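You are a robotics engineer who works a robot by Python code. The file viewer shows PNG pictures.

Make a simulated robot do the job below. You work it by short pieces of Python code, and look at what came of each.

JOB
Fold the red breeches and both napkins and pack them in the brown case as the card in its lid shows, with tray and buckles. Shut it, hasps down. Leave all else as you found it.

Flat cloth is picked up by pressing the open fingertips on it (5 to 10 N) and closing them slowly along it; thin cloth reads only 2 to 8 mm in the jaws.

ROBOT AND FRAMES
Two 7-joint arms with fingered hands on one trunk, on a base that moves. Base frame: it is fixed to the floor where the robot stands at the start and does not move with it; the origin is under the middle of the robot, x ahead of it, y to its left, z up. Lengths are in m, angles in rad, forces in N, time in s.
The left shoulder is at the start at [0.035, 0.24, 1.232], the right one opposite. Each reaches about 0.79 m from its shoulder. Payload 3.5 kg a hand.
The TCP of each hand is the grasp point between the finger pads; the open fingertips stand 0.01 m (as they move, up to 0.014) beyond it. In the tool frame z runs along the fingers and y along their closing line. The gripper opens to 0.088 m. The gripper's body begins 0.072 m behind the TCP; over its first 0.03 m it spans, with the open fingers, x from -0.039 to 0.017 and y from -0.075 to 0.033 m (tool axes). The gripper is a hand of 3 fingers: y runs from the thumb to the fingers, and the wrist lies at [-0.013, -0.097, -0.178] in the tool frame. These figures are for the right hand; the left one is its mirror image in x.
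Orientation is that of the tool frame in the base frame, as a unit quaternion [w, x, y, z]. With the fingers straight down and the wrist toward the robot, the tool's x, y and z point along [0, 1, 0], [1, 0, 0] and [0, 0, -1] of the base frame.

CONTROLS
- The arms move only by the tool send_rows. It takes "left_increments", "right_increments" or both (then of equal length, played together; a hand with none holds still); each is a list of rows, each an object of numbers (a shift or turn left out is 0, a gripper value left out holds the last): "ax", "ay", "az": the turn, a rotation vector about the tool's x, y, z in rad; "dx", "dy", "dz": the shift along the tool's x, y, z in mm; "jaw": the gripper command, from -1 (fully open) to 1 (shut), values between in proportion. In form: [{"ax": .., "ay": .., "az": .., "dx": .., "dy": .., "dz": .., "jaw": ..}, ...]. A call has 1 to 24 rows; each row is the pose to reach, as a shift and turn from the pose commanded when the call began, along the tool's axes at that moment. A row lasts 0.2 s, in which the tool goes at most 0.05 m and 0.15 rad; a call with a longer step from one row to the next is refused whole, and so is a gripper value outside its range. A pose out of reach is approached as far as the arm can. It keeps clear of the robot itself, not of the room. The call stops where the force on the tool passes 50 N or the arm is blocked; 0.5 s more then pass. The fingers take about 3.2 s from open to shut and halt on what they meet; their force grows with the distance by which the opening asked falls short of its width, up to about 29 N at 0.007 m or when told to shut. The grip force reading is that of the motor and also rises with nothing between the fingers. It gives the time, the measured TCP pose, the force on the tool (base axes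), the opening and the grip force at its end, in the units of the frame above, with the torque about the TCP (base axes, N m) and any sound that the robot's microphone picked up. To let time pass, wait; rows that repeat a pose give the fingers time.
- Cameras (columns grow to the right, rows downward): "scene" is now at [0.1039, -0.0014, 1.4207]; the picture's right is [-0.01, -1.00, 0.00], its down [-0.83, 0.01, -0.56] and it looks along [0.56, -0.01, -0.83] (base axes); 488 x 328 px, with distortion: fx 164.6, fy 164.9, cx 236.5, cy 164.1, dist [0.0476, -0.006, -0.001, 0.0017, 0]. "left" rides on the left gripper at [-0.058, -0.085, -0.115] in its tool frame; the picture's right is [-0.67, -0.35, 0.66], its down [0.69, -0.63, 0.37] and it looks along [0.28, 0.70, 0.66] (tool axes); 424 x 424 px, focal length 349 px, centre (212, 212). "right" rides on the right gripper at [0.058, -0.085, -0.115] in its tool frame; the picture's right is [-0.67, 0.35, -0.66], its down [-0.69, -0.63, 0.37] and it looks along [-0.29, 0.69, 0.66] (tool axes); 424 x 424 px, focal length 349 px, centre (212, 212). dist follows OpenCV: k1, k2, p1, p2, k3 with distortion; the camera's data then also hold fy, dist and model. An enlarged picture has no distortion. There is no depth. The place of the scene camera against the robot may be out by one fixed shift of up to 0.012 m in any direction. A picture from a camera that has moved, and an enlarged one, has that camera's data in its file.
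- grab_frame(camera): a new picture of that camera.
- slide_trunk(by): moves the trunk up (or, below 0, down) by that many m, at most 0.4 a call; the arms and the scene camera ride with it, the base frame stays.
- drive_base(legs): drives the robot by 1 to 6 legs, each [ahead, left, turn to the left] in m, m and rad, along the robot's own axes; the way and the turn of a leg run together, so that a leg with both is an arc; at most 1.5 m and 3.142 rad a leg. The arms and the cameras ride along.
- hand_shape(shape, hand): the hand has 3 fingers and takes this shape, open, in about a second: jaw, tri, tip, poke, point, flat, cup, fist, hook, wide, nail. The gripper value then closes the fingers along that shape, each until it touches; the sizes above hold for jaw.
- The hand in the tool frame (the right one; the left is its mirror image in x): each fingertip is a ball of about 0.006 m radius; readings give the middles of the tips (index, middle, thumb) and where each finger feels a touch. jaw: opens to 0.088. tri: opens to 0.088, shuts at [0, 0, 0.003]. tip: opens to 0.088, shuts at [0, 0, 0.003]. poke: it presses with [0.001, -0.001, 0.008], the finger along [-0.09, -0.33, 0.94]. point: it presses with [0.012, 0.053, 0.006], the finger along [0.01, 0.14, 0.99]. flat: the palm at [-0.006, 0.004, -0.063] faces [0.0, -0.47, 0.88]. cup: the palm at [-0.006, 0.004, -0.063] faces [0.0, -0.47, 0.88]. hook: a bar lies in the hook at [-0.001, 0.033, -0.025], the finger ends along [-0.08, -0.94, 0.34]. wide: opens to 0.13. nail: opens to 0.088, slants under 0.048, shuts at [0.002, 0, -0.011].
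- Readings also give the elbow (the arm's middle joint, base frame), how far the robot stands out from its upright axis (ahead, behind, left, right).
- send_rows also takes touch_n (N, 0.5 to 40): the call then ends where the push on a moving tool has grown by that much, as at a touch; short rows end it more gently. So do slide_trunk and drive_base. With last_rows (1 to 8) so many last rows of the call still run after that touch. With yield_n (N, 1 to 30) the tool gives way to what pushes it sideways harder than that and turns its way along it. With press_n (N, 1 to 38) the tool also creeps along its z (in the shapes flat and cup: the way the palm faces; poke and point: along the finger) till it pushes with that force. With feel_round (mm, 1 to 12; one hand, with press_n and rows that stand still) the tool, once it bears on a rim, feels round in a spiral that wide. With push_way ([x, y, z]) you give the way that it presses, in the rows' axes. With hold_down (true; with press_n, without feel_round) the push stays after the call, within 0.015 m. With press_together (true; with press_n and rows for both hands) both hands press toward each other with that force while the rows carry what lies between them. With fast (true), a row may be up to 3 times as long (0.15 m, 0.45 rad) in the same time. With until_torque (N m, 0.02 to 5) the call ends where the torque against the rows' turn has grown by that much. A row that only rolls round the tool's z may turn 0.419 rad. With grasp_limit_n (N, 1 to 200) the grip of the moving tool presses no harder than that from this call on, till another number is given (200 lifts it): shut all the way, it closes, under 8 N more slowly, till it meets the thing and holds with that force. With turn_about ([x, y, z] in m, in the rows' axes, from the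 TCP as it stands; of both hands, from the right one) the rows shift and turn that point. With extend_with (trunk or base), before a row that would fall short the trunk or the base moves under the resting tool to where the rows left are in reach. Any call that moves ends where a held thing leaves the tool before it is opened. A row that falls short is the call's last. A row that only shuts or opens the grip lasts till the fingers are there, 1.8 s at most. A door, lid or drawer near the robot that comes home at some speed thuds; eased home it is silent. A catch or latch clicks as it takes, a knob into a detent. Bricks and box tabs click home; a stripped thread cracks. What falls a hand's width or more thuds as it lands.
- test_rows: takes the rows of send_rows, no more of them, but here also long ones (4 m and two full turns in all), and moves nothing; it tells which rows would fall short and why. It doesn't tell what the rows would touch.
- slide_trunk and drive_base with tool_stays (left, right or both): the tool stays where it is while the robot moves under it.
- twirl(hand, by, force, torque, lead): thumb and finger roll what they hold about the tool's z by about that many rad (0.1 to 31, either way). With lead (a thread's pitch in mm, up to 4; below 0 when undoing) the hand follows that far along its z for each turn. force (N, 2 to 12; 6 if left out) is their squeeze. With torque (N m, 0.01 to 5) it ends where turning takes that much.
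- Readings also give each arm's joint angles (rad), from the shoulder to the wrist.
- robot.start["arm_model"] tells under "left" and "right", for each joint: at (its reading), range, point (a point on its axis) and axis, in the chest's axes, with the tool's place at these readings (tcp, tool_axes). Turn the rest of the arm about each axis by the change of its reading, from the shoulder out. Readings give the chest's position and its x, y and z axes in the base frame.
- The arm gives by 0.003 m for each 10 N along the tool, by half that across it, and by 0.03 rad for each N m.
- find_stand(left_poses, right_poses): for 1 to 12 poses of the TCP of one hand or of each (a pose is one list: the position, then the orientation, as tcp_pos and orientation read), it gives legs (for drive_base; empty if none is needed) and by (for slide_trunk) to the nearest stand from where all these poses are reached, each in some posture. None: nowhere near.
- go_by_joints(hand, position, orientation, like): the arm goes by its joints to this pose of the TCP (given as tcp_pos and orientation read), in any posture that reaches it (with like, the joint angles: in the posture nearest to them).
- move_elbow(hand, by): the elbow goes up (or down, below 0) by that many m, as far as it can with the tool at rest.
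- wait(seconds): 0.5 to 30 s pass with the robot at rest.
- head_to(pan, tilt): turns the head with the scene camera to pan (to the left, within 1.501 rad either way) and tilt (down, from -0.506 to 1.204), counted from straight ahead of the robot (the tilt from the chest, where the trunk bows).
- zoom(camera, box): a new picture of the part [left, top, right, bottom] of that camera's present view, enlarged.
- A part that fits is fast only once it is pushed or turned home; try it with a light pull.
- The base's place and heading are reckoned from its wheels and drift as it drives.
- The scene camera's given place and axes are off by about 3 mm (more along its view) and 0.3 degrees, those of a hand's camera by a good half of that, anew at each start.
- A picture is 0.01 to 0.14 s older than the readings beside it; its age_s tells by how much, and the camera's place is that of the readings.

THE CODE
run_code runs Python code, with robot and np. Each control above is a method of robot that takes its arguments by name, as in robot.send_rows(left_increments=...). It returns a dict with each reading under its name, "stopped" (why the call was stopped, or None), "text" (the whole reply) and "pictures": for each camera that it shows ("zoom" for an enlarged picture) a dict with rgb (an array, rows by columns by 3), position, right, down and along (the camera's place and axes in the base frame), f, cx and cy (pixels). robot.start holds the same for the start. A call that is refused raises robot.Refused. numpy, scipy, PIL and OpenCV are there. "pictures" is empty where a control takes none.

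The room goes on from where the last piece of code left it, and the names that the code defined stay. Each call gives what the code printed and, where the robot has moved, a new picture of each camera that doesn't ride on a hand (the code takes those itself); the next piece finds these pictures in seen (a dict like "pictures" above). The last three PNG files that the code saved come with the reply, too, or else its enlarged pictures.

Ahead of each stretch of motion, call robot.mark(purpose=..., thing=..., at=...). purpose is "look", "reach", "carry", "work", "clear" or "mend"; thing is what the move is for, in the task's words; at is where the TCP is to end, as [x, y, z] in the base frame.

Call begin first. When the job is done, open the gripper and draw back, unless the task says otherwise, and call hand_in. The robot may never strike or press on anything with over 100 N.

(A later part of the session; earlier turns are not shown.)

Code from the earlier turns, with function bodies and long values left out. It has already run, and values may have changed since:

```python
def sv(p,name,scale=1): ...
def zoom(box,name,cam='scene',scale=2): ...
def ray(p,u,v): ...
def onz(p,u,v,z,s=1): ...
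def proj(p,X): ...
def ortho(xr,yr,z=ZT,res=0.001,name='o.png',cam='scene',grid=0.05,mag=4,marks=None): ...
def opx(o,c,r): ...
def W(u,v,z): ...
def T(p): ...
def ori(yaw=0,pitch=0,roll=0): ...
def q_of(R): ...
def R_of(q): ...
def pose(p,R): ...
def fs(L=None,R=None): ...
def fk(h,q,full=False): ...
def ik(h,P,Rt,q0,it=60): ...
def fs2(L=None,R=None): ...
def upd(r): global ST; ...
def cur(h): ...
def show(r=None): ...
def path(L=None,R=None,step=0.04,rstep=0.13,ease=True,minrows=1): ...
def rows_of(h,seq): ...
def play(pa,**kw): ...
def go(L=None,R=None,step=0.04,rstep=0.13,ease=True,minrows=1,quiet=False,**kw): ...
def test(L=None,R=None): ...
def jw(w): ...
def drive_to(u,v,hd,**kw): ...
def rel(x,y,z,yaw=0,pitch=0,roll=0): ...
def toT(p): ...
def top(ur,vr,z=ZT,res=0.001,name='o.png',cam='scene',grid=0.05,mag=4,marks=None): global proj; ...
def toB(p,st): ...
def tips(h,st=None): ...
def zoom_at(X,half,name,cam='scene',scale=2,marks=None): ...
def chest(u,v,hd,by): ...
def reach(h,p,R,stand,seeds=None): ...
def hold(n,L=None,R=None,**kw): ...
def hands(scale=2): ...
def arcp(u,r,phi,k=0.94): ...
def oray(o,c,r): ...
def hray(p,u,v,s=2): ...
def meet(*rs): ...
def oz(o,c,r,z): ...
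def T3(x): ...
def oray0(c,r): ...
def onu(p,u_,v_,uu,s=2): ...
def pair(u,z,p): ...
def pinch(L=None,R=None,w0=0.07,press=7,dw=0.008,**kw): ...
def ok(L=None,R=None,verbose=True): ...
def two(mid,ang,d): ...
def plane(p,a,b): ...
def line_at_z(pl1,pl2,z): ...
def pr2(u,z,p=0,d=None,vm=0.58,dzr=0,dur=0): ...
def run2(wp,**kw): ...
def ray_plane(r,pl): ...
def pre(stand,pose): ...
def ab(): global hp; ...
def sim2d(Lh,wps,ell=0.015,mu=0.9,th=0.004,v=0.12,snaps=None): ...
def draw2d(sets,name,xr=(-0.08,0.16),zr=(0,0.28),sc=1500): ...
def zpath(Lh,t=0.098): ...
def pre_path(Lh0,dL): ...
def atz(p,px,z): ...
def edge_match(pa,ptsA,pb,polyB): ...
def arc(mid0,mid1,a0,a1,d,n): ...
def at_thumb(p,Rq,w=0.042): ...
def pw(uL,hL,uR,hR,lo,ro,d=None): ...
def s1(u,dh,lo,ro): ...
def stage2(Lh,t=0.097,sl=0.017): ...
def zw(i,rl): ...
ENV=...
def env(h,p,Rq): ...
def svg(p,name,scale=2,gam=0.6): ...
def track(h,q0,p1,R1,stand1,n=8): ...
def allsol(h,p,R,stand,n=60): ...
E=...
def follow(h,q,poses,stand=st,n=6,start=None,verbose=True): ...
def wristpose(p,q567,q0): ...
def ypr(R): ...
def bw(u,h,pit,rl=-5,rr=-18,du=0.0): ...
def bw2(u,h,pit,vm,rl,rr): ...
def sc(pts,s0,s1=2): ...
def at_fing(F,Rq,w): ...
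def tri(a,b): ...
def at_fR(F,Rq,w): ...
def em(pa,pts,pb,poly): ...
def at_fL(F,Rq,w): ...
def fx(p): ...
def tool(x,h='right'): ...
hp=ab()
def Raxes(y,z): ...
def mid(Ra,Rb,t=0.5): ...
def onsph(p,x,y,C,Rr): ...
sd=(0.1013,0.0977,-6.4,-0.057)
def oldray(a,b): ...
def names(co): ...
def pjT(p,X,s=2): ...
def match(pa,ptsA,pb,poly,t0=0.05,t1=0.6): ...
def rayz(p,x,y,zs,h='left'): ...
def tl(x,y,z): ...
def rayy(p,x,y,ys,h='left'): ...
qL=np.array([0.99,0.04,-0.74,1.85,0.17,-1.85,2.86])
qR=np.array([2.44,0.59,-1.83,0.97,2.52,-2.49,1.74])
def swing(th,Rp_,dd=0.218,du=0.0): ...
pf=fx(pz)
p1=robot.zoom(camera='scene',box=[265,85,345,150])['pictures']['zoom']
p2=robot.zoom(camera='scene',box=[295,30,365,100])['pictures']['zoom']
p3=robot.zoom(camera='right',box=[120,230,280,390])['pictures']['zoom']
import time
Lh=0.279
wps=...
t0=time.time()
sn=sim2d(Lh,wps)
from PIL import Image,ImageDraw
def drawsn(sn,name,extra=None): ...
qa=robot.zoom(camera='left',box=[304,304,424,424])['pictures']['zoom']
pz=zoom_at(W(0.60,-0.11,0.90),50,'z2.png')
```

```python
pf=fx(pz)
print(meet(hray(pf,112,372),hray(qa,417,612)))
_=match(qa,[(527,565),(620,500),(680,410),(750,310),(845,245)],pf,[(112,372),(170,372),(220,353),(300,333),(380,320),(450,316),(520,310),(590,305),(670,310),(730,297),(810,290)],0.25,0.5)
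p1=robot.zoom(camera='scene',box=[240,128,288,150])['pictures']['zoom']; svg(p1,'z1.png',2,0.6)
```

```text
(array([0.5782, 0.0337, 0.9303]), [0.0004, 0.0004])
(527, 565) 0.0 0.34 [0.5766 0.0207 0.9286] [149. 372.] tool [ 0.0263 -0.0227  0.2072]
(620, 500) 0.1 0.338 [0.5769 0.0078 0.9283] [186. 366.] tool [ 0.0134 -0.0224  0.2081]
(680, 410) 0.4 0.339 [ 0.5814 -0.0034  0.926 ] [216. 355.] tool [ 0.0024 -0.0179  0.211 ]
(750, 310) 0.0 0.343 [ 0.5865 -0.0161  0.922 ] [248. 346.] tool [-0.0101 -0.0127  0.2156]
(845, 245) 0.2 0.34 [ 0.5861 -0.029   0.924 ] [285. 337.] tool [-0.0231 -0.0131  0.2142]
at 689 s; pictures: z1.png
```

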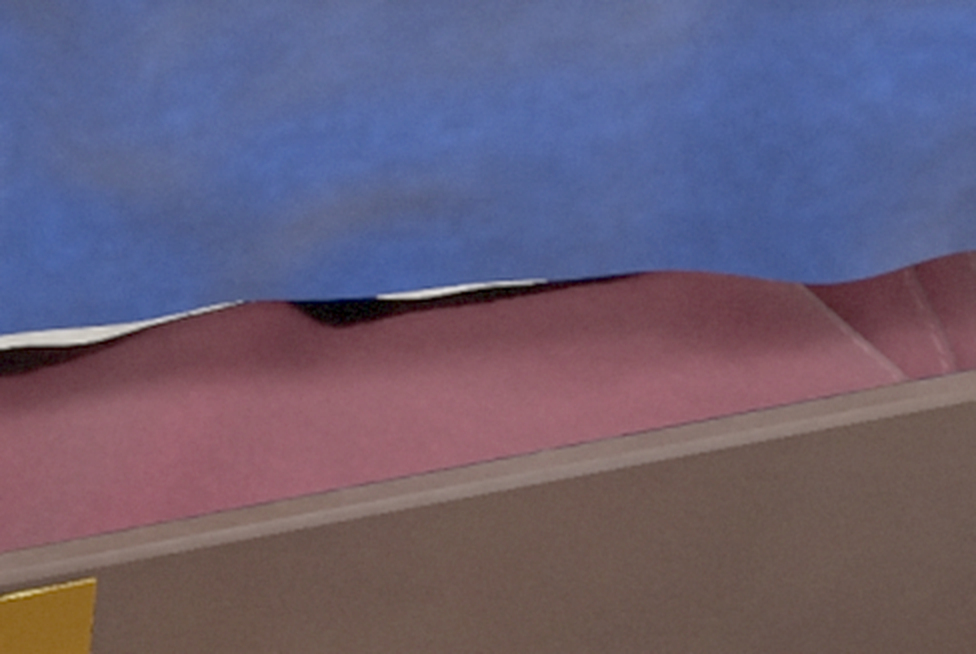

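```python
from scipy.interpolate import PchipInterpolator
GP=np.array([(0.40,0.803),(0.53,0.803),(0.545,0.815),(0.555,0.832),(0.57,0.838),(0.59,0.836),(0.62,0.828),(0.655,0.824),(0.668,0.838),(0.76,0.84),(0.9,0.84)])
def sim3(Lh,wps,ell=0.015,mu=0.8,th=0.004,v=0.08,kink=-35,gp=GP,dz=0.0):
    """wps: (u,z,pitch) absolute TCP; returns snapshots at the waypoints"""
    n=int(round(Lh/0.008))+1; ds=Lh/(n-1); g=9.81; B=g*ell**3; m=ds
    kS=6e4; kc=2.5e4; dt=2e-4
    w=np.array(wps,float)
    seg=np.maximum(np.linalg.norm(np.diff(w[:,:2],axis=0),axis=1)/v,0.15)
    tw=np.r_[0,np.cumsum(seg)]+1.0
    Pf=PchipInterpolator(tw,w)
    x=np.stack([np.full(n,w[0,0]-0.012),w[0,1]-ds*np.arange(n)],1); x[0,0]=w[0,0]; vel=np.zeros_like(x)
    I,J=np.meshgrid(np.arange(n),np.arange(n-1),indexing='ij'); far=np.abs(I-J-0.5)>2.1
    N=int((tw[-1]+0.4)/dt); ts=np.arange(N)*dt; H=Pf(np.clip(ts,tw[0],tw[-1]))
    out=[]; k_=0; ci=cj=np.array([],int)
    gs=np.diff(gp[:,1])/np.diff(gp[:,0])
    for k in range(N):
        h=H[k]; a=np.radians(h[2]+kink)
        x[0]=h[:2]; x[1]=h[:2]+ds*np.array([np.sin(a),-np.cos(a)])
        e_=np.diff(x,axis=0); l=np.sqrt((e_**2).sum(1)); t=e_/l[:,None]
        F=np.zeros_like(x); F[:,1]-=m*g
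        f=(kS*(l-ds)+2*((np.diff(vel,axis=0)*t).sum(1)))[:,None]*t; F[:-1]+=f; F[1:]-=f
        ang=np.arctan2(t[:-1,0]*t[1:,1]-t[:-1,1]*t[1:,0],(t[:-1]*t[1:]).sum(1)); M=B*ang/ds
        nr=np.stack([-t[:,1],t[:,0]],1)/l[:,None]
        F[2:]-=M[:,None]*nr[1:]; F[1:-1]+=M[:,None]*(nr[1:]+nr[:-1]); F[:-2]-=M[:,None]*nr[:-1]
        sl=gs[np.clip(np.searchsorted(gp[:,0],x[:,0])-1,0,len(gs)-1)]; c=1/np.sqrt(1+sl**2)
        pen=(np.interp(x[:,0],gp[:,0],gp[:,1])+dz+th/2-x[:,1])*c
        nn=np.stack([-sl*c,c],1); tt=np.stack([c,sl*c],1)
        Fn=np.where(pen>0,np.maximum(kc*pen-8*(vel*nn).sum(1),0),0)
        vt=(vel*tt).sum(1); F+=Fn[:,None]*nn-(np.sign(vt)*np.minimum(mu*Fn,np.abs(vt)*m/dt*0.5))[:,None]*tt
        if k%25==0:
            d=x[:,None]-(x[:-1]+x[1:])[None]/2; ci,cj=np.nonzero(far&((d**2).sum(2)<(0.011)**2))
        if len(ci):
            s=np.clip(((x[ci]-x[cj])*t[cj]).sum(1)/l[cj],0,1); r_=x[ci]-x[cj]-s[:,None]*e_[cj]; dd=np.sqrt((r_**2).sum(1))+1e-9
            n2=r_/dd[:,None]; rv=vel[ci]-vel[cj]*(1-s[:,None])-vel[cj+1]*s[:,None]; vn=(rv*n2).sum(1)
            fn=np.where(dd<th,np.maximum(0.5*kc*(th-dd)-3*vn,0),0); t2=np.stack([-n2[:,1],n2[:,0]],1); v2=(rv*t2).sum(1)
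            fc=fn[:,None]*n2-(np.sign(v2)*np.minimum(mu*fn,np.abs(v2)*m/dt*0.1))[:,None]*t2
            np.add.at(F,ci,fc); np.add.at(F,cj,-fc*(1-s[:,None])); np.add.at(F,cj+1,-fc*s[:,None])
        vel+=F/m*dt; vel*=1-(12 if ts[k]<1 else 5)*dt; vel[:2]=0; x+=vel*dt
        if k_<len(tw)-1 and ts[k]>=tw[k_]: out.append(x.copy()); k_+=1
    out.append(x.copy()); return out
def draw3(sns,name,gp=GP):
    import colorsys
    im=Image.new('RGB',(760*len(sns),1150),'white'); d=ImageDraw.Draw(im)
    for j,sn in enumerate(sns):
        f=lambda p:(760*j+20+(p[0]-0.51)*3400,1120-(p[1]-0.80)*3400)
        for g in np.arange(0.52,0.73,0.02): d.line([f((g,0.8)),f((g,1.12))],fill=(225,225,225)); d.text(f((g,0.797)),'%.2f'%g,fill='black')
        for g in np.arange(0.82,1.13,0.02): d.line([f((0.51,g)),f((0.72,g))],fill=(235,235,235)); d.text(f((0.505,g)),'%.2f'%g,fill='black')
        d.line([f((u_,np.interp(u_,gp[:,0],gp[:,1]))) for u_ in np.arange(0.51,0.72,0.002)],fill='black')
        for i,s in enumerate(sn):
            c=tuple(int(255*x) for x in colorsys.hsv_to_rgb(i/len(sn)*0.85,1,0.8))
            d.line([f(p) for p in s],fill=c,width=4 if i==len(sn)-1 else 2)
    im.save(name)
LR_=0.263
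WR=[(0.565,1.108,0),(0.59,1.096,3),(0.62,1.083,6),(0.655,1.052,10),(0.685,1.01,14),(0.695,0.975,14),
    (0.672,0.972,0),(0.632,0.972,-10),(0.588,0.960,-20),(0.568,0.92,-30),(0.598,0.885,-33),(0.635,0.860,-33)]
t0=time.time(); sR=sim3(LR_,WR); print(time.time()-t0)
draw3([sR],'sim.png')
```

```text
3.0629308223724365
at 689 s; pictures: sim.png
```

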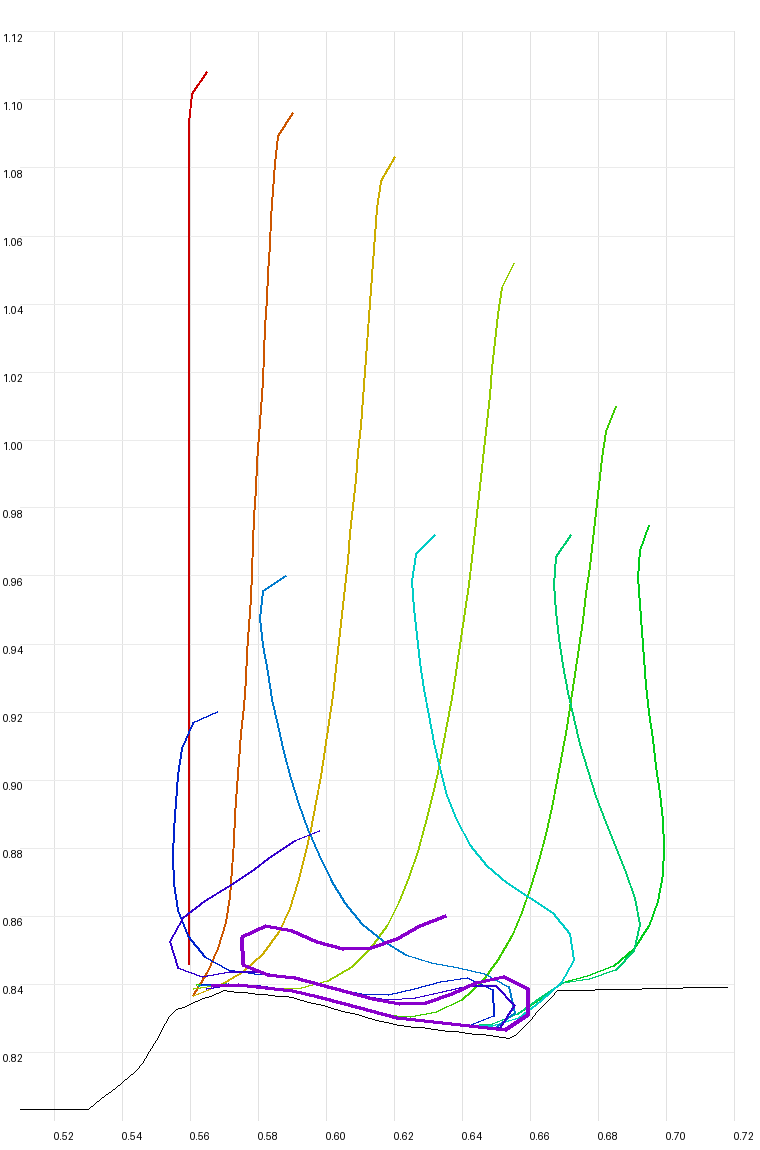

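```python
WR=[(0.565,1.108,0),(0.59,1.096,3),(0.62,1.083,6),(0.655,1.052,10),(0.682,1.012,12),(0.688,0.985,10),
    (0.668,0.978,0),(0.632,0.974,-8),(0.590,0.960,-16),(0.572,0.92,-26),(0.598,0.885,-33),(0.628,0.860,-33)]
sR=sim3(LR_,WR)
LL_=0.216
def matp(s,dist):
    l=np.r_[0,np.cumsum(np.linalg.norm(np.diff(s,axis=0),axis=1))]
    return np.array([np.interp(dist,l,s[:,0]),np.interp(dist,l,s[:,1])])
print(np.round([matp(s,LR_-LL_) for s in sR],3))
WL=[(0.565,1.061,0),(0.587,1.049,3),(0.615,1.036,6),(0.648,1.005,10),(0.678,0.965,12),(0.690,0.938,10),
    (0.673,0.931,4),(0.636,0.928,0),(0.594,0.915,-5),(0.568,0.879,-18),(0.572,0.866,-30),(0.588,0.859,-35)]
sL=sim3(LL_,WL)
draw3([sR,sL],'sim.png')
```

```text
[[0.56  1.062]
 [0.583 1.05 ]
 [0.613 1.037]
 [0.647 1.006]
 [0.675 0.966]
 [0.683 0.939]
 [0.665 0.933]
 [0.629 0.929]
 [0.588 0.916]
 [0.558 0.878]
 [0.558 0.86 ]
 [0.583 0.857]]
at 689 s; pictures: sim.png
```

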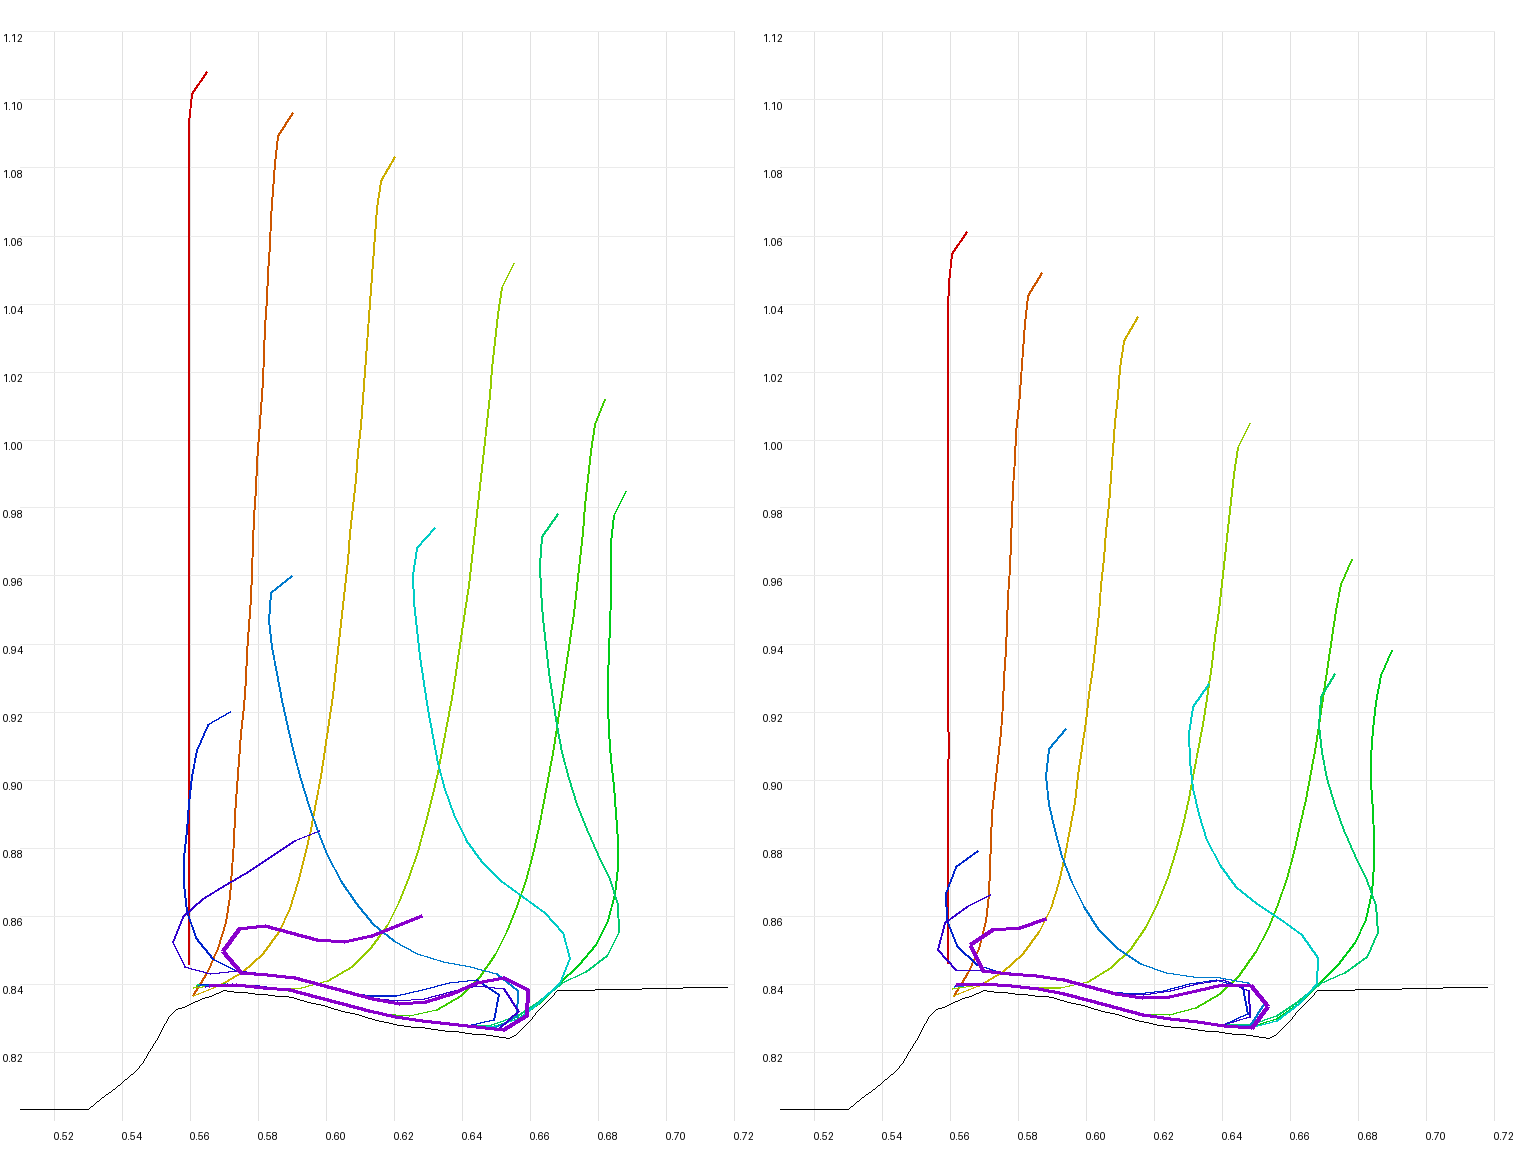

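```python
WL=[(0.570,1.061,0),(0.592,1.049,3),(0.619,1.036,6),(0.651,1.005,10),(0.680,0.965,12),(0.692,0.938,8),
    (0.675,0.931,-2),(0.639,0.929,-14),(0.598,0.917,-24),(0.573,0.881,-33),(0.576,0.867,-35),(0.591,0.859,-35)]
WR=[(0.570,1.108,0),(0.595,1.096,3),(0.624,1.083,6),(0.658,1.052,10),(0.684,1.012,12),(0.690,0.985,8),
    (0.670,0.978,-2),(0.635,0.975,-14),(0.594,0.961,-24),(0.576,0.921,-32),(0.601,0.885,-33),(0.631,0.860,-33)]
vL_=0.011; vR_=vL_-0.235
rlL=[-3,-3,-3,-3,-2,-1,0,1,2,3,3,3]; rlR=[-34,-34,-34,-33,-32,-31,-30,-29,-28,-27,-26,-25]
PL=[(W(u,vL_,z),ori(0,p,r_0)) for (u,z,p),r_0 in zip(WL,rlL)]
PR=[(W(u,vR_,z),ori(0,p,r_0)) for (u,z,p),r_0 in zip(WR,rlR)]
print([round(float(np.linalg.norm(a[0]-b[0])),4) for a,b in zip(PL,PR)])
E=env('left',*PL[0]); print(np.shape(E), np.round(E[:3],3))
print(np.round(ENV,3) if not isinstance(ENV,dict) else ENV)
```

```text
[0.2397, 0.2397, 0.2397, 0.2398, 0.2397, 0.2397, 0.2397, 0.2395, 0.2391, 0.2384, 0.237, 0.2384]
Traceback (most recent call last):
  File "code323", line 10, in <module>
    E=env('left',*PL[0]); print(np.shape(E), np.round(E[:3],3))
                                                      ~^^^^
KeyError: slice(None, 3, None)
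at 689 s; pictures: none, as the robot has not moved
```

```python
print(ENV)
for h,P in (('left',PL),('right',PR)):
    for i,(p_,R_) in enumerate(P):
        E=env(h,p_,R_)
        bad={k:np.round(v,3).tolist() for k,v in E.items() if v[2]<0.975 and (v[0]<0.548 or v[1]>0.045 or v[1]<-0.275)}
        if bad: print(h,i,bad)
qL=np.array([1.71,0.48,-0.96,1.64,1.84,-2.3,2.32]); qR=np.array([1.93,1.25,-1.45,1.94,1.75,-1.94,1.38])
follow('left',qL,PL,stand=sd); follow('right',qR,PR,stand=sd)
print(ok(L=PL,R=PR))
```

```text
{'cam': ((-0.058, -0.085, -0.115), 0.022), 'body1': ((0.039, -0.075, -0.072), 0), 'body2': ((-0.017, -0.075, -0.072), 0), 'flange': ((0.013, -0.069, -0.125), 0.042), 'wrist': ((0.013, -0.097, -0.178), 0.05), 'thumb': ((0, -0.05, -0.045), 0)}
Traceback (most recent call last):
  File "code324", line 5, in <module>
    bad={k:np.round(v,3).tolist() for k,v in E.items() if v[2]<0.975 and (v[0]<0.548 or v[1]>0.045 or v[1]<-0.275)}
                                                          ~^^^
IndexError: tuple index out of range
at 689 s; pictures: none, as the robot has not moved
```

```python
print(env('left',*PL[9]))
def envT(h,p_,R_):
    s=1 if h=='left' else -1
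    return {k:(T(p_+R_.apply([s*v[0][0],v[0][1],v[0][2]])),v[1]) for k,v in ENV.items()}
def wallgap(X,rad):
    # distance to the case's four walls (boxes)
    bx=[((0.515,-0.305,0.8),(0.531,0.072,0.952)),((0.515,0.060,0.8),(0.87,0.075,0.952)),((0.515,-0.308,0.8),(0.87,-0.294,0.952)),((0.858,-0.305,0.8),(0.875,0.075,0.952))]
    return min(np.linalg.norm(np.maximum(np.maximum(np.array(a)-X,X-np.array(b)),0)) for a,b in bx)-rad
for h,P in (('left',PL),('right',PR)):
    for i,(p_,R_) in enumerate(P):
        g={k:round(wallgap(*v),3) for k,v in envT(h,p_,R_).items()}
        k=min(g,key=g.get)
        if g[k]<0.03: print(h,i,{k:v for k,v in g.items() if v<0.03})
qL=np.array([1.71,0.48,-0.96,1.64,1.84,-2.3,2.32]); qR=np.array([1.93,1.25,-1.45,1.94,1.75,-1.94,1.38])
follow('left',qL,PL,stand=sd); follow('right',qR,PR,stand=sd)
print(ok(L=PL,R=PR))
```

```text
{'cam': ([0.564, -0.054, 1.02], 0.022), 'body1': ([0.549, 0.045, 0.984], 0), 'body2': ([0.549, -0.011, 0.981], 0), 'flange': ([0.583, 0.016, 1.024], 0.042), 'wrist': ([0.589, 0.013, 1.084], 0.05), 'thumb': ([0.556, 0.008, 0.946], 0)}
left 9 {'thumb': np.float64(0.025)}
left 10 {'body1': np.float64(0.024)}
left 11 {'body1': np.float64(0.019), 'flange': np.float64(0.024)}
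[0.57  0.011 1.061] [ 1.58  0.48 -1.05  1.81  1.73 -2.27  2.43] err 0.0004 elb [0.49 0.31 1.18]
[0.592 0.011 1.049] [ 1.53  0.46 -1.04  1.77  1.58 -2.23  2.35] err 0.0002 elb [0.49 0.31 1.16]
[0.619 0.011 1.036] [ 1.48  0.45 -1.04  1.71  1.42 -2.14  2.24] err 0.0002 elb [0.49 0.31 1.14]
[0.651 0.011 1.005] [ 1.42  0.43 -1.08  1.63  1.19 -1.98  2.12] err 0.0003 elb [0.49 0.31 1.12]
[0.68  0.011 0.965] [ 1.39  0.4  -1.15  1.5   1.02 -1.8   2.03] err 0.0003 elb [0.48 0.31 1.11]
[0.692 0.011 0.938] [ 1.38  0.36 -1.16  1.37  1.03 -1.7   1.93] err 0.0002 elb [0.48 0.3  1.1 ]
[0.675 0.011 0.931] [ 1.39  0.34 -1.11  1.31  1.22 -1.76  1.86] err 0.0002 elb [0.48 0.29 1.11]
[0.639 0.011 0.929] [ 1.4   0.32 -1.07  1.29  1.48 -1.9   1.87] err 0.0002 elb [0.48 0.29 1.11]
[0.598 0.011 0.917] [ 1.38  0.31 -1.07  1.3   1.67 -2.    1.94] err 0.0001 elb [0.48 0.28 1.1 ]
[0.573 0.011 0.881] [ 1.33  0.26 -1.08  1.21  1.76 -2.    1.9 ] err 0.0002 elb [0.47 0.28 1.08]
[0.576 0.011 0.867] [ 1.32  0.23 -1.08  1.13  1.75 -1.98  1.84] err 0.0001 elb [0.47 0.27 1.08]
[0.591 0.011 0.859] [ 1.32  0.2  -1.06  1.03  1.71 -1.94  1.75] err 0.0002 elb [0.47 0.26 1.08]
[ 0.57  -0.224  1.108] [ 1.85  1.29 -1.5   2.1   1.66 -1.91  1.53] err 0.0003 elb [ 0.31 -0.37  1.29]
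[ 0.595 -0.224  1.096] [ 1.79  1.25 -1.48  2.05  1.53 -1.83  1.48] err 0.0001 elb [ 0.32 -0.37  1.28]
[ 0.624 -0.224  1.083] [ 1.74  1.21 -1.48  1.97  1.4  -1.74  1.43] err 0.0002 elb [ 0.33 -0.36  1.27]
[ 0.658 -0.224  1.052] [ 1.65  1.15 -1.48  1.88  1.2  -1.59  1.38] err 0.0002 elb [ 0.34 -0.36  1.24]
[ 0.684 -0.224  1.012] [ 1.56  1.09 -1.5   1.78  1.04 -1.46  1.38] err 0.0002 elb [ 0.36 -0.35  1.22]
[ 0.69  -0.224  0.985] [ 1.54  1.03 -1.51  1.68  1.08 -1.45  1.36] err 0.0001 elb [ 0.37 -0.34  1.21]
[ 0.67  -0.224  0.978] [ 1.58  1.   -1.52  1.64  1.31 -1.56  1.35] err 0.0002 elb [ 0.37 -0.33  1.21]
[ 0.635 -0.224  0.975] [ 1.62  0.99 -1.54  1.62  1.59 -1.72  1.38] err 0.0002 elb [ 0.38 -0.33  1.22]
[ 0.594 -0.224  0.961] [ 1.63  1.   -1.59  1.65  1.78 -1.83  1.46] err 0.0001 elb [ 0.37 -0.33  1.22]
[ 0.576 -0.224  0.921] [ 1.58  0.94 -1.62  1.57  1.86 -1.83  1.45] err 0.0001 elb [ 0.38 -0.32  1.2 ]
[ 0.601 -0.224  0.885] [ 1.5   0.84 -1.6   1.37  1.8  -1.76  1.34] err 0.0003 elb [ 0.4  -0.3   1.17]
[ 0.631 -0.224  0.86 ] [ 1.46  0.72 -1.57  1.14  1.76 -1.69  1.2 ] err 0.0005 elb [ 0.41 -0.28  1.15]
True
at 689 s; pictures: scene
```

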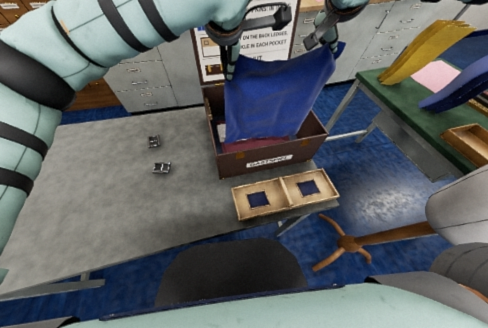

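```python
robot.mark(purpose='work',thing='blue napkin',at=[float(x) for x in PL[0][0]])
r=go(L=PL[:1],R=PR[:1],step=0.012,rstep=0.05)
r=robot.wait(seconds=1.0); upd(r)
ab()
qa=robot.zoom(camera='left',box=[274,274,424,424])['pictures']['zoom']; svg(qa,'z1.png',2,0.6)
pz=zoom_at(W(0.58,-0.11,1.0),80,'z2.png'); svg(pz,'z2.png',2,0.7)
```

```text
t 691.1 stopped: None
  left T [0.5703 0.0111 1.0606] ypr [ 0.1 -0.1 -2.9] F [-0.4, -0.9, -1.0] w 0.0 g 28.7 elb [0.49 0.32 1.18] q [ 1.57  0.49 -1.06  1.83  1.73 -2.27  2.45]
  right T [ 0.5698 -0.2239  1.1084] ypr [ -0.   -0.3 -34.4] F [1.5, 2.0, -2.6] w 0.0 g 29.2 elb [ 0.31 -0.37  1.3 ] q [ 1.86  1.28 -1.51  2.12  1.67 -1.93  1.56]
  base [0.1014 0.0973] -6.4 chest [0.1083 0.0945 1.1774] bow 0.111 trunk [-0.253, 0.202] out [0.54, 0.26, 0.32, 0.51]
  > left joints allow a turn about the tool's z of: [2.793, -0.873]
  > right joints allow a turn about the tool's z of: [0.524, -1.92]
  > stops so far: 2, the hardest at 87 N
at 692 s; pictures: scene, ab.png, z1.png, z2.png
```

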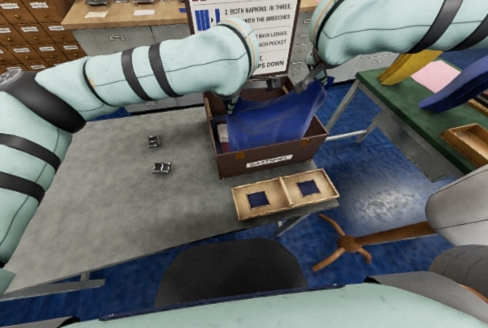

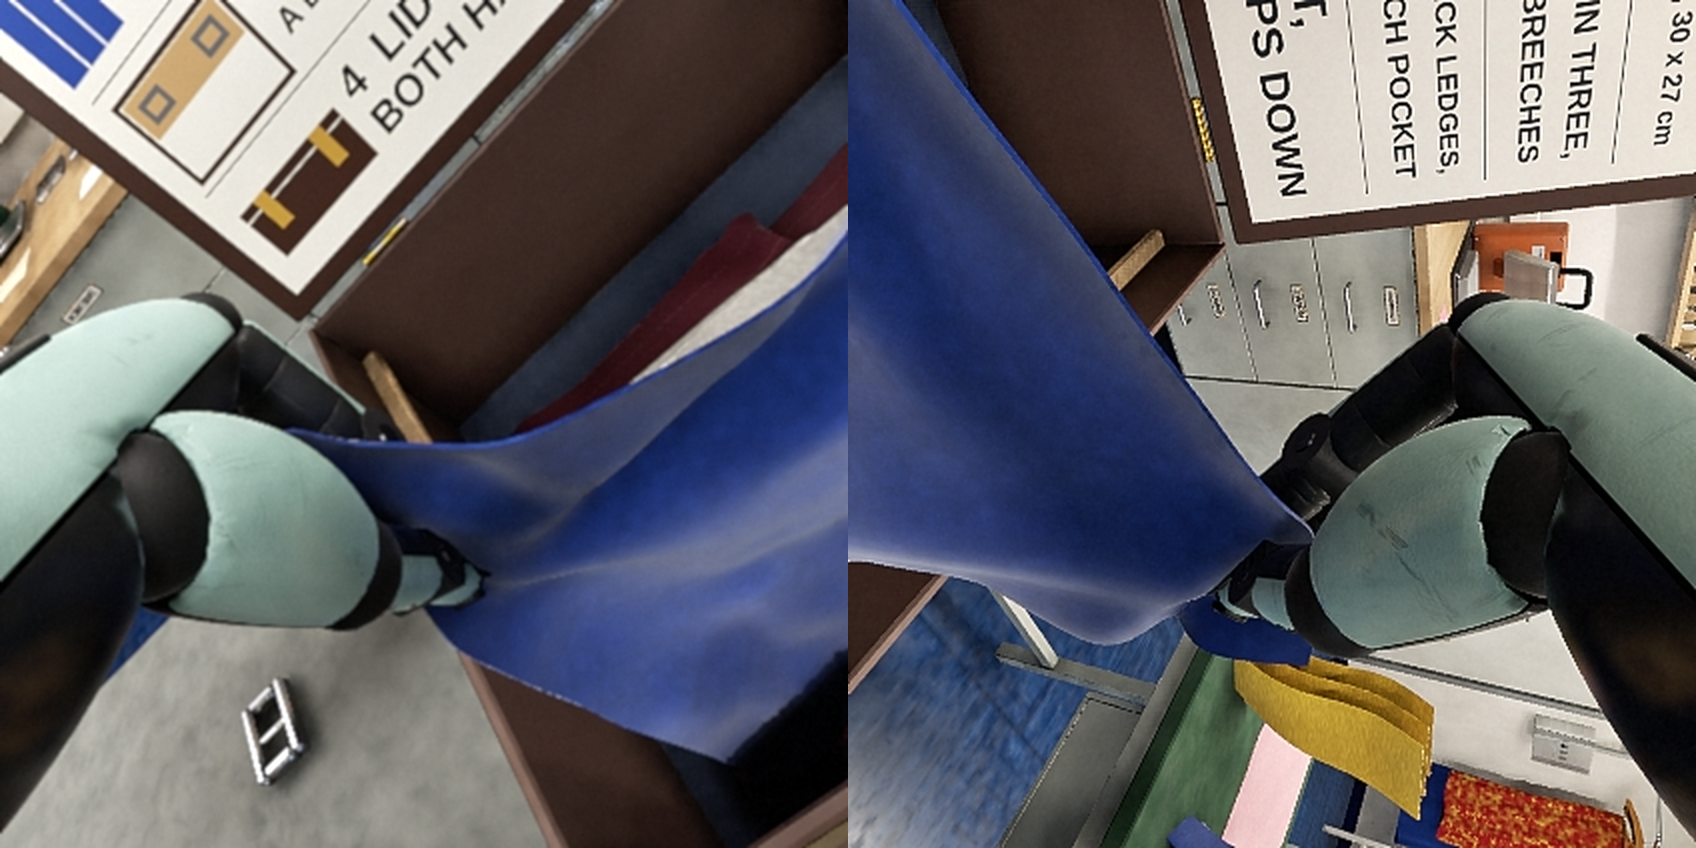

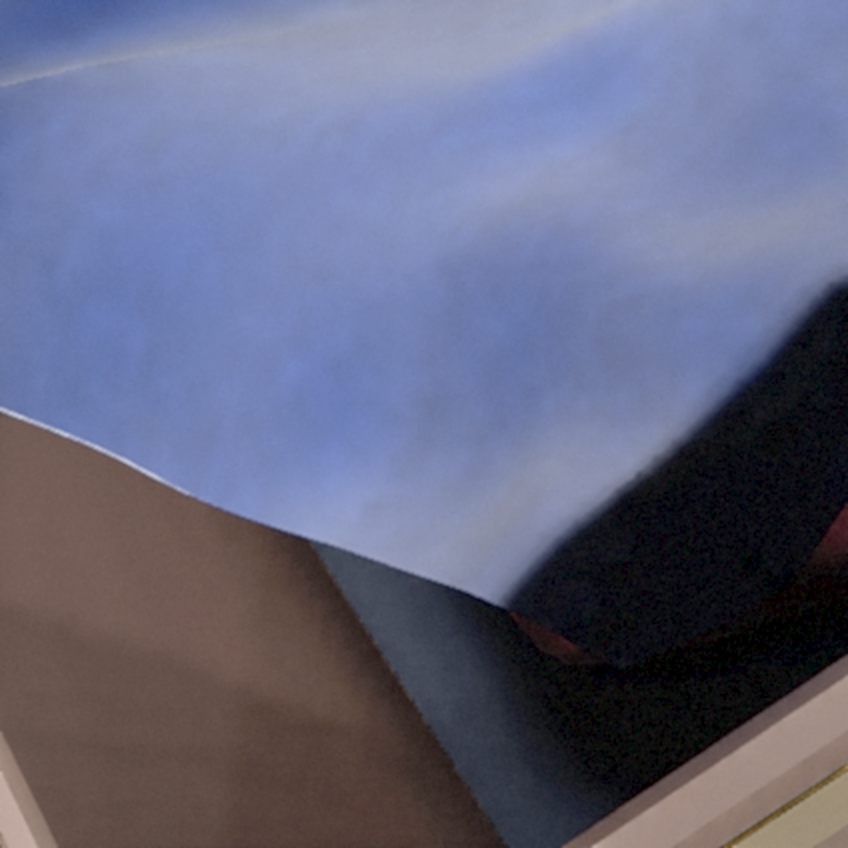

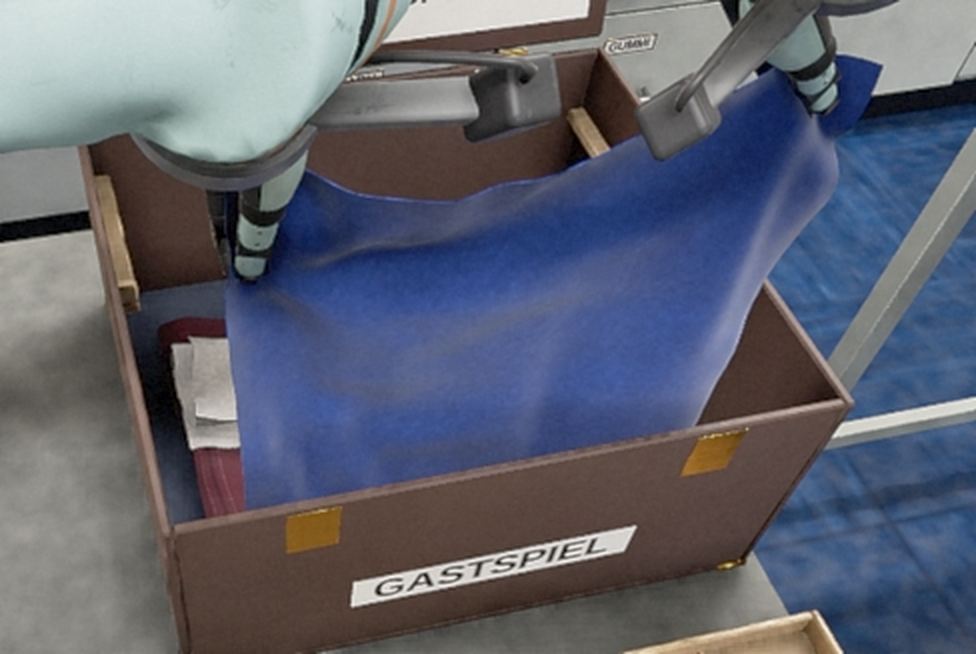

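```python
o,d=hray(qa,620,665); print([np.round(o+d*((z-o[2])/d[2]),3) for z in (0.835,0.85,0.86)])
robot.mark(purpose='work',thing='blue napkin',at=[float(x) for x in PL[5][0]])
r=go(L=PL[1:6],R=PR[1:6],step=0.014,rstep=0.06)
ab()
qa=robot.zoom(camera='left',box=[224,224,424,424])['pictures']['zoom']; svg(qa,'z1.png',2,0.6)
pz=zoom_at(W(0.64,-0.11,0.9),60,'z2.png'); svg(pz,'z2.png',2,0.7)
```

```text
[array([0.546, 0.031, 0.835]), array([0.544, 0.028, 0.85 ]), array([0.542, 0.025, 0.86 ])]
t 695.6 stopped: None
  left T [0.6915 0.0118 0.9375] ypr [ 0.4  8.1 -1.1] F [-0.9, -0.6, -1.0] w 0.0 g 29.0 elb [0.48 0.3  1.1 ] q [ 1.35  0.37 -1.15  1.41  1.02 -1.73  1.95]
  right T [ 0.6902 -0.2239  0.9857] ypr [  0.    8.5 -31. ] F [1.4, 1.7, -3.7] w 0.0 g 29.0 elb [ 0.37 -0.34  1.21] q [ 1.54  1.03 -1.52  1.71  1.07 -1.46  1.39]
  base [0.1014 0.0974] -6.4 chest [0.1091 0.0946 1.1768] bow 0.113 trunk [-0.253, 0.202] out [0.65, 0.26, 0.32, 0.48]
  > left joints allow a turn about the tool's z of: [2.094, -1.047]
  > right joints allow a turn about the tool's z of: [0.698, -2.094]
  > stops so far: 2, the hardest at 87 N
at 696 s; pictures: scene, ab.png, z1.png, z2.png
```

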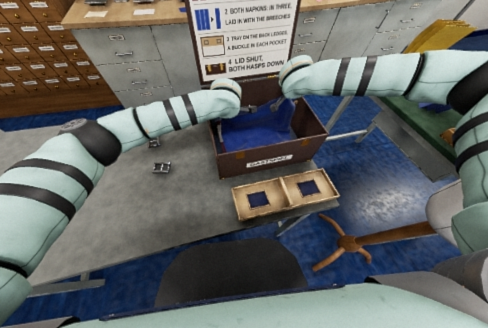

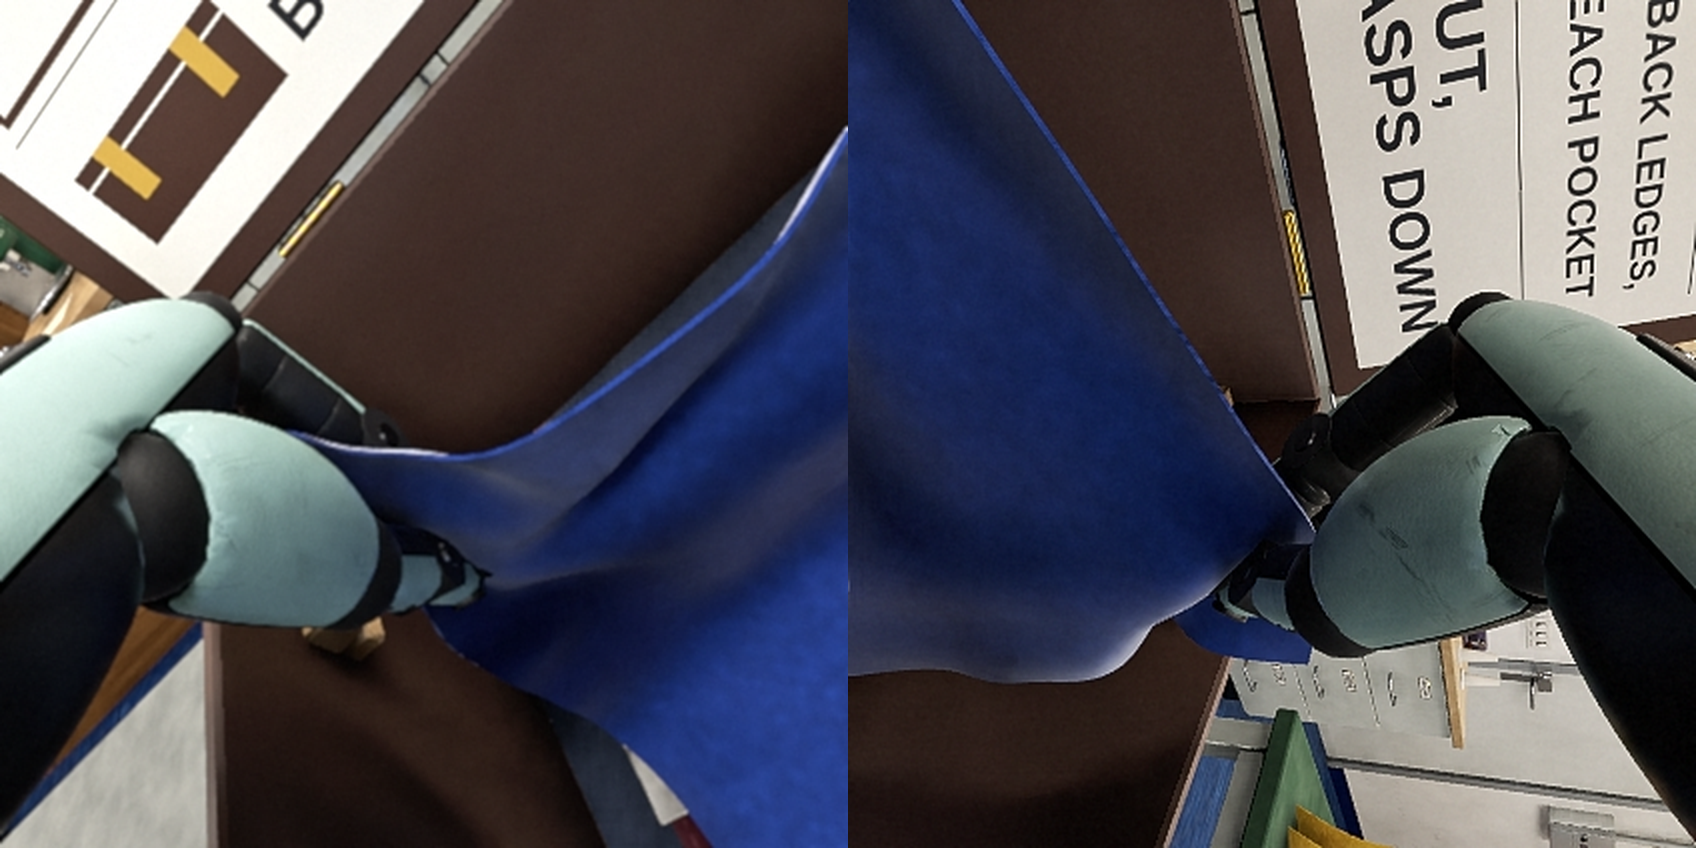

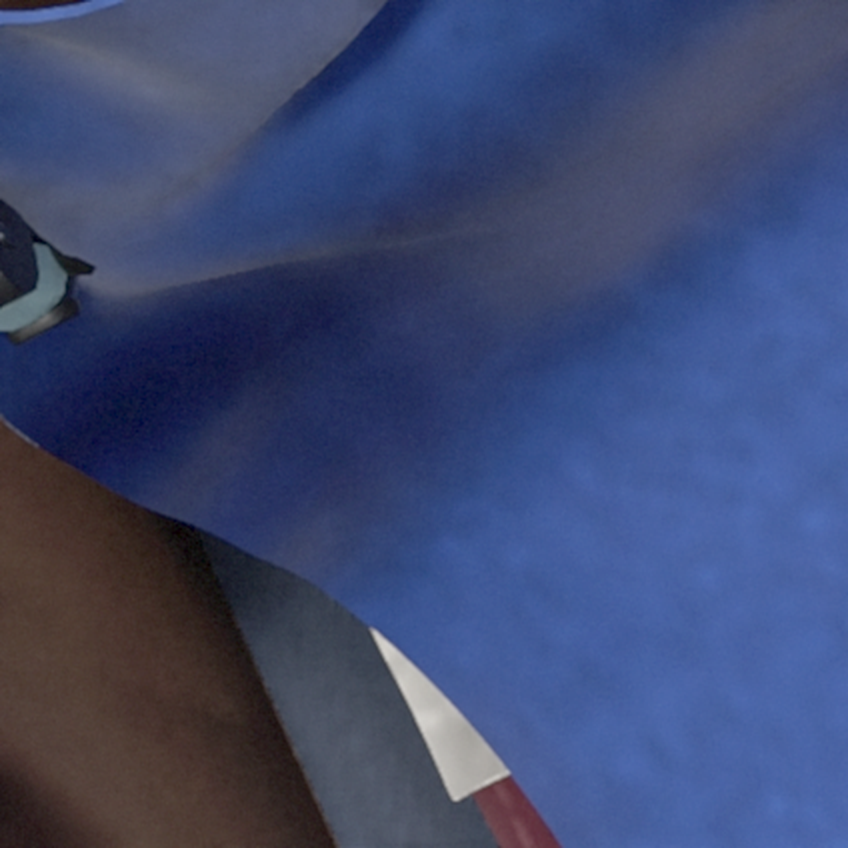

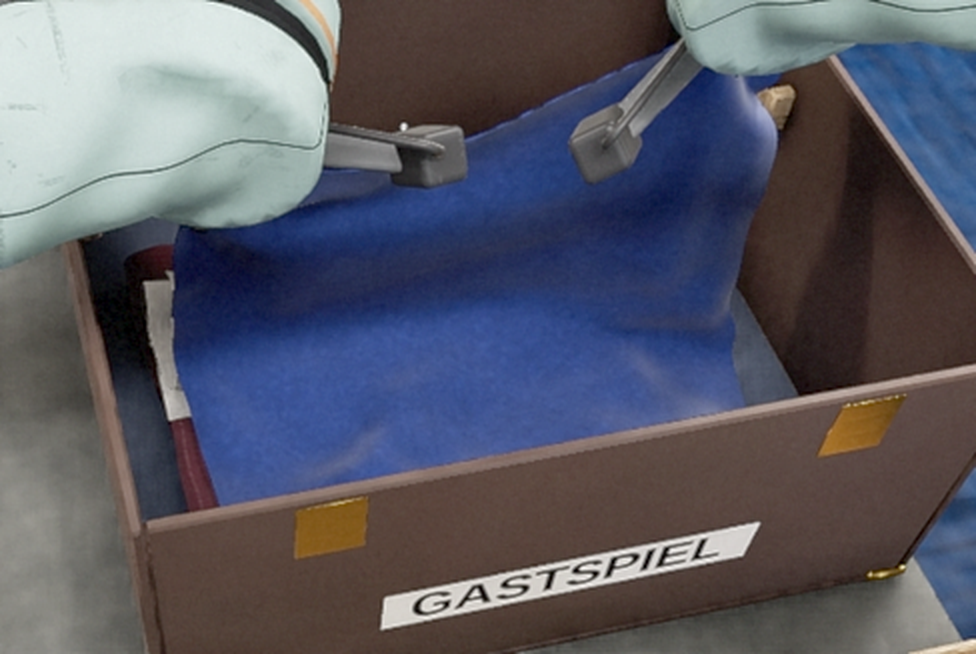

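```python
rlR=[-34,-34,-34,-33,-32,-31,-34,-36,-36,-35,-33,-31]
PR=[(W(u,vR_,z),ori(0,p,r_0)) for (u,z,p),r_0 in zip(WR,rlR)]
assert ok(L=PL[6:],R=PR[6:])
robot.mark(purpose='work',thing='blue napkin',at=[float(x) for x in PL[9][0]])
r=go(L=PL[6:10],R=PR[6:10],step=0.012,rstep=0.06)
ab()
pz=zoom_at(W(0.62,-0.11,0.9),60,'z2.png'); svg(pz,'z2.png',2,0.7)
```

```text
t 699.8 stopped: None
  left T [0.5725 0.0108 0.8811] ypr [ -0.4 -33.2   3. ] F [-0.8, -0.7, -0.9] w 0.0 g 29.4 elb [0.47 0.28 1.08] q [ 1.31  0.27 -1.08  1.25  1.76 -2.02  1.92]
  right T [ 0.5761 -0.2227  0.9206] ypr [ -0.2 -32.3 -34.6] F [-0.4, -1.2, 0.6] w 0.0 g 28.9 elb [ 0.4 -0.3  1.2] q [ 1.59  0.87 -1.67  1.57  1.87 -1.97  1.59]
  base [0.1014 0.0973] -6.4 chest [0.109  0.0947 1.1768] bow 0.113 trunk [-0.253, 0.202] out [0.57, 0.26, 0.31, 0.44]
  > left joints allow a turn about the tool's z of: [1.745, -0.349]
  > right joints allow a turn about the tool's z of: [0.175, -1.92]
  > stops so far: 2, the hardest at 87 N
at 700 s; pictures: scene, ab.png, z2.png
```

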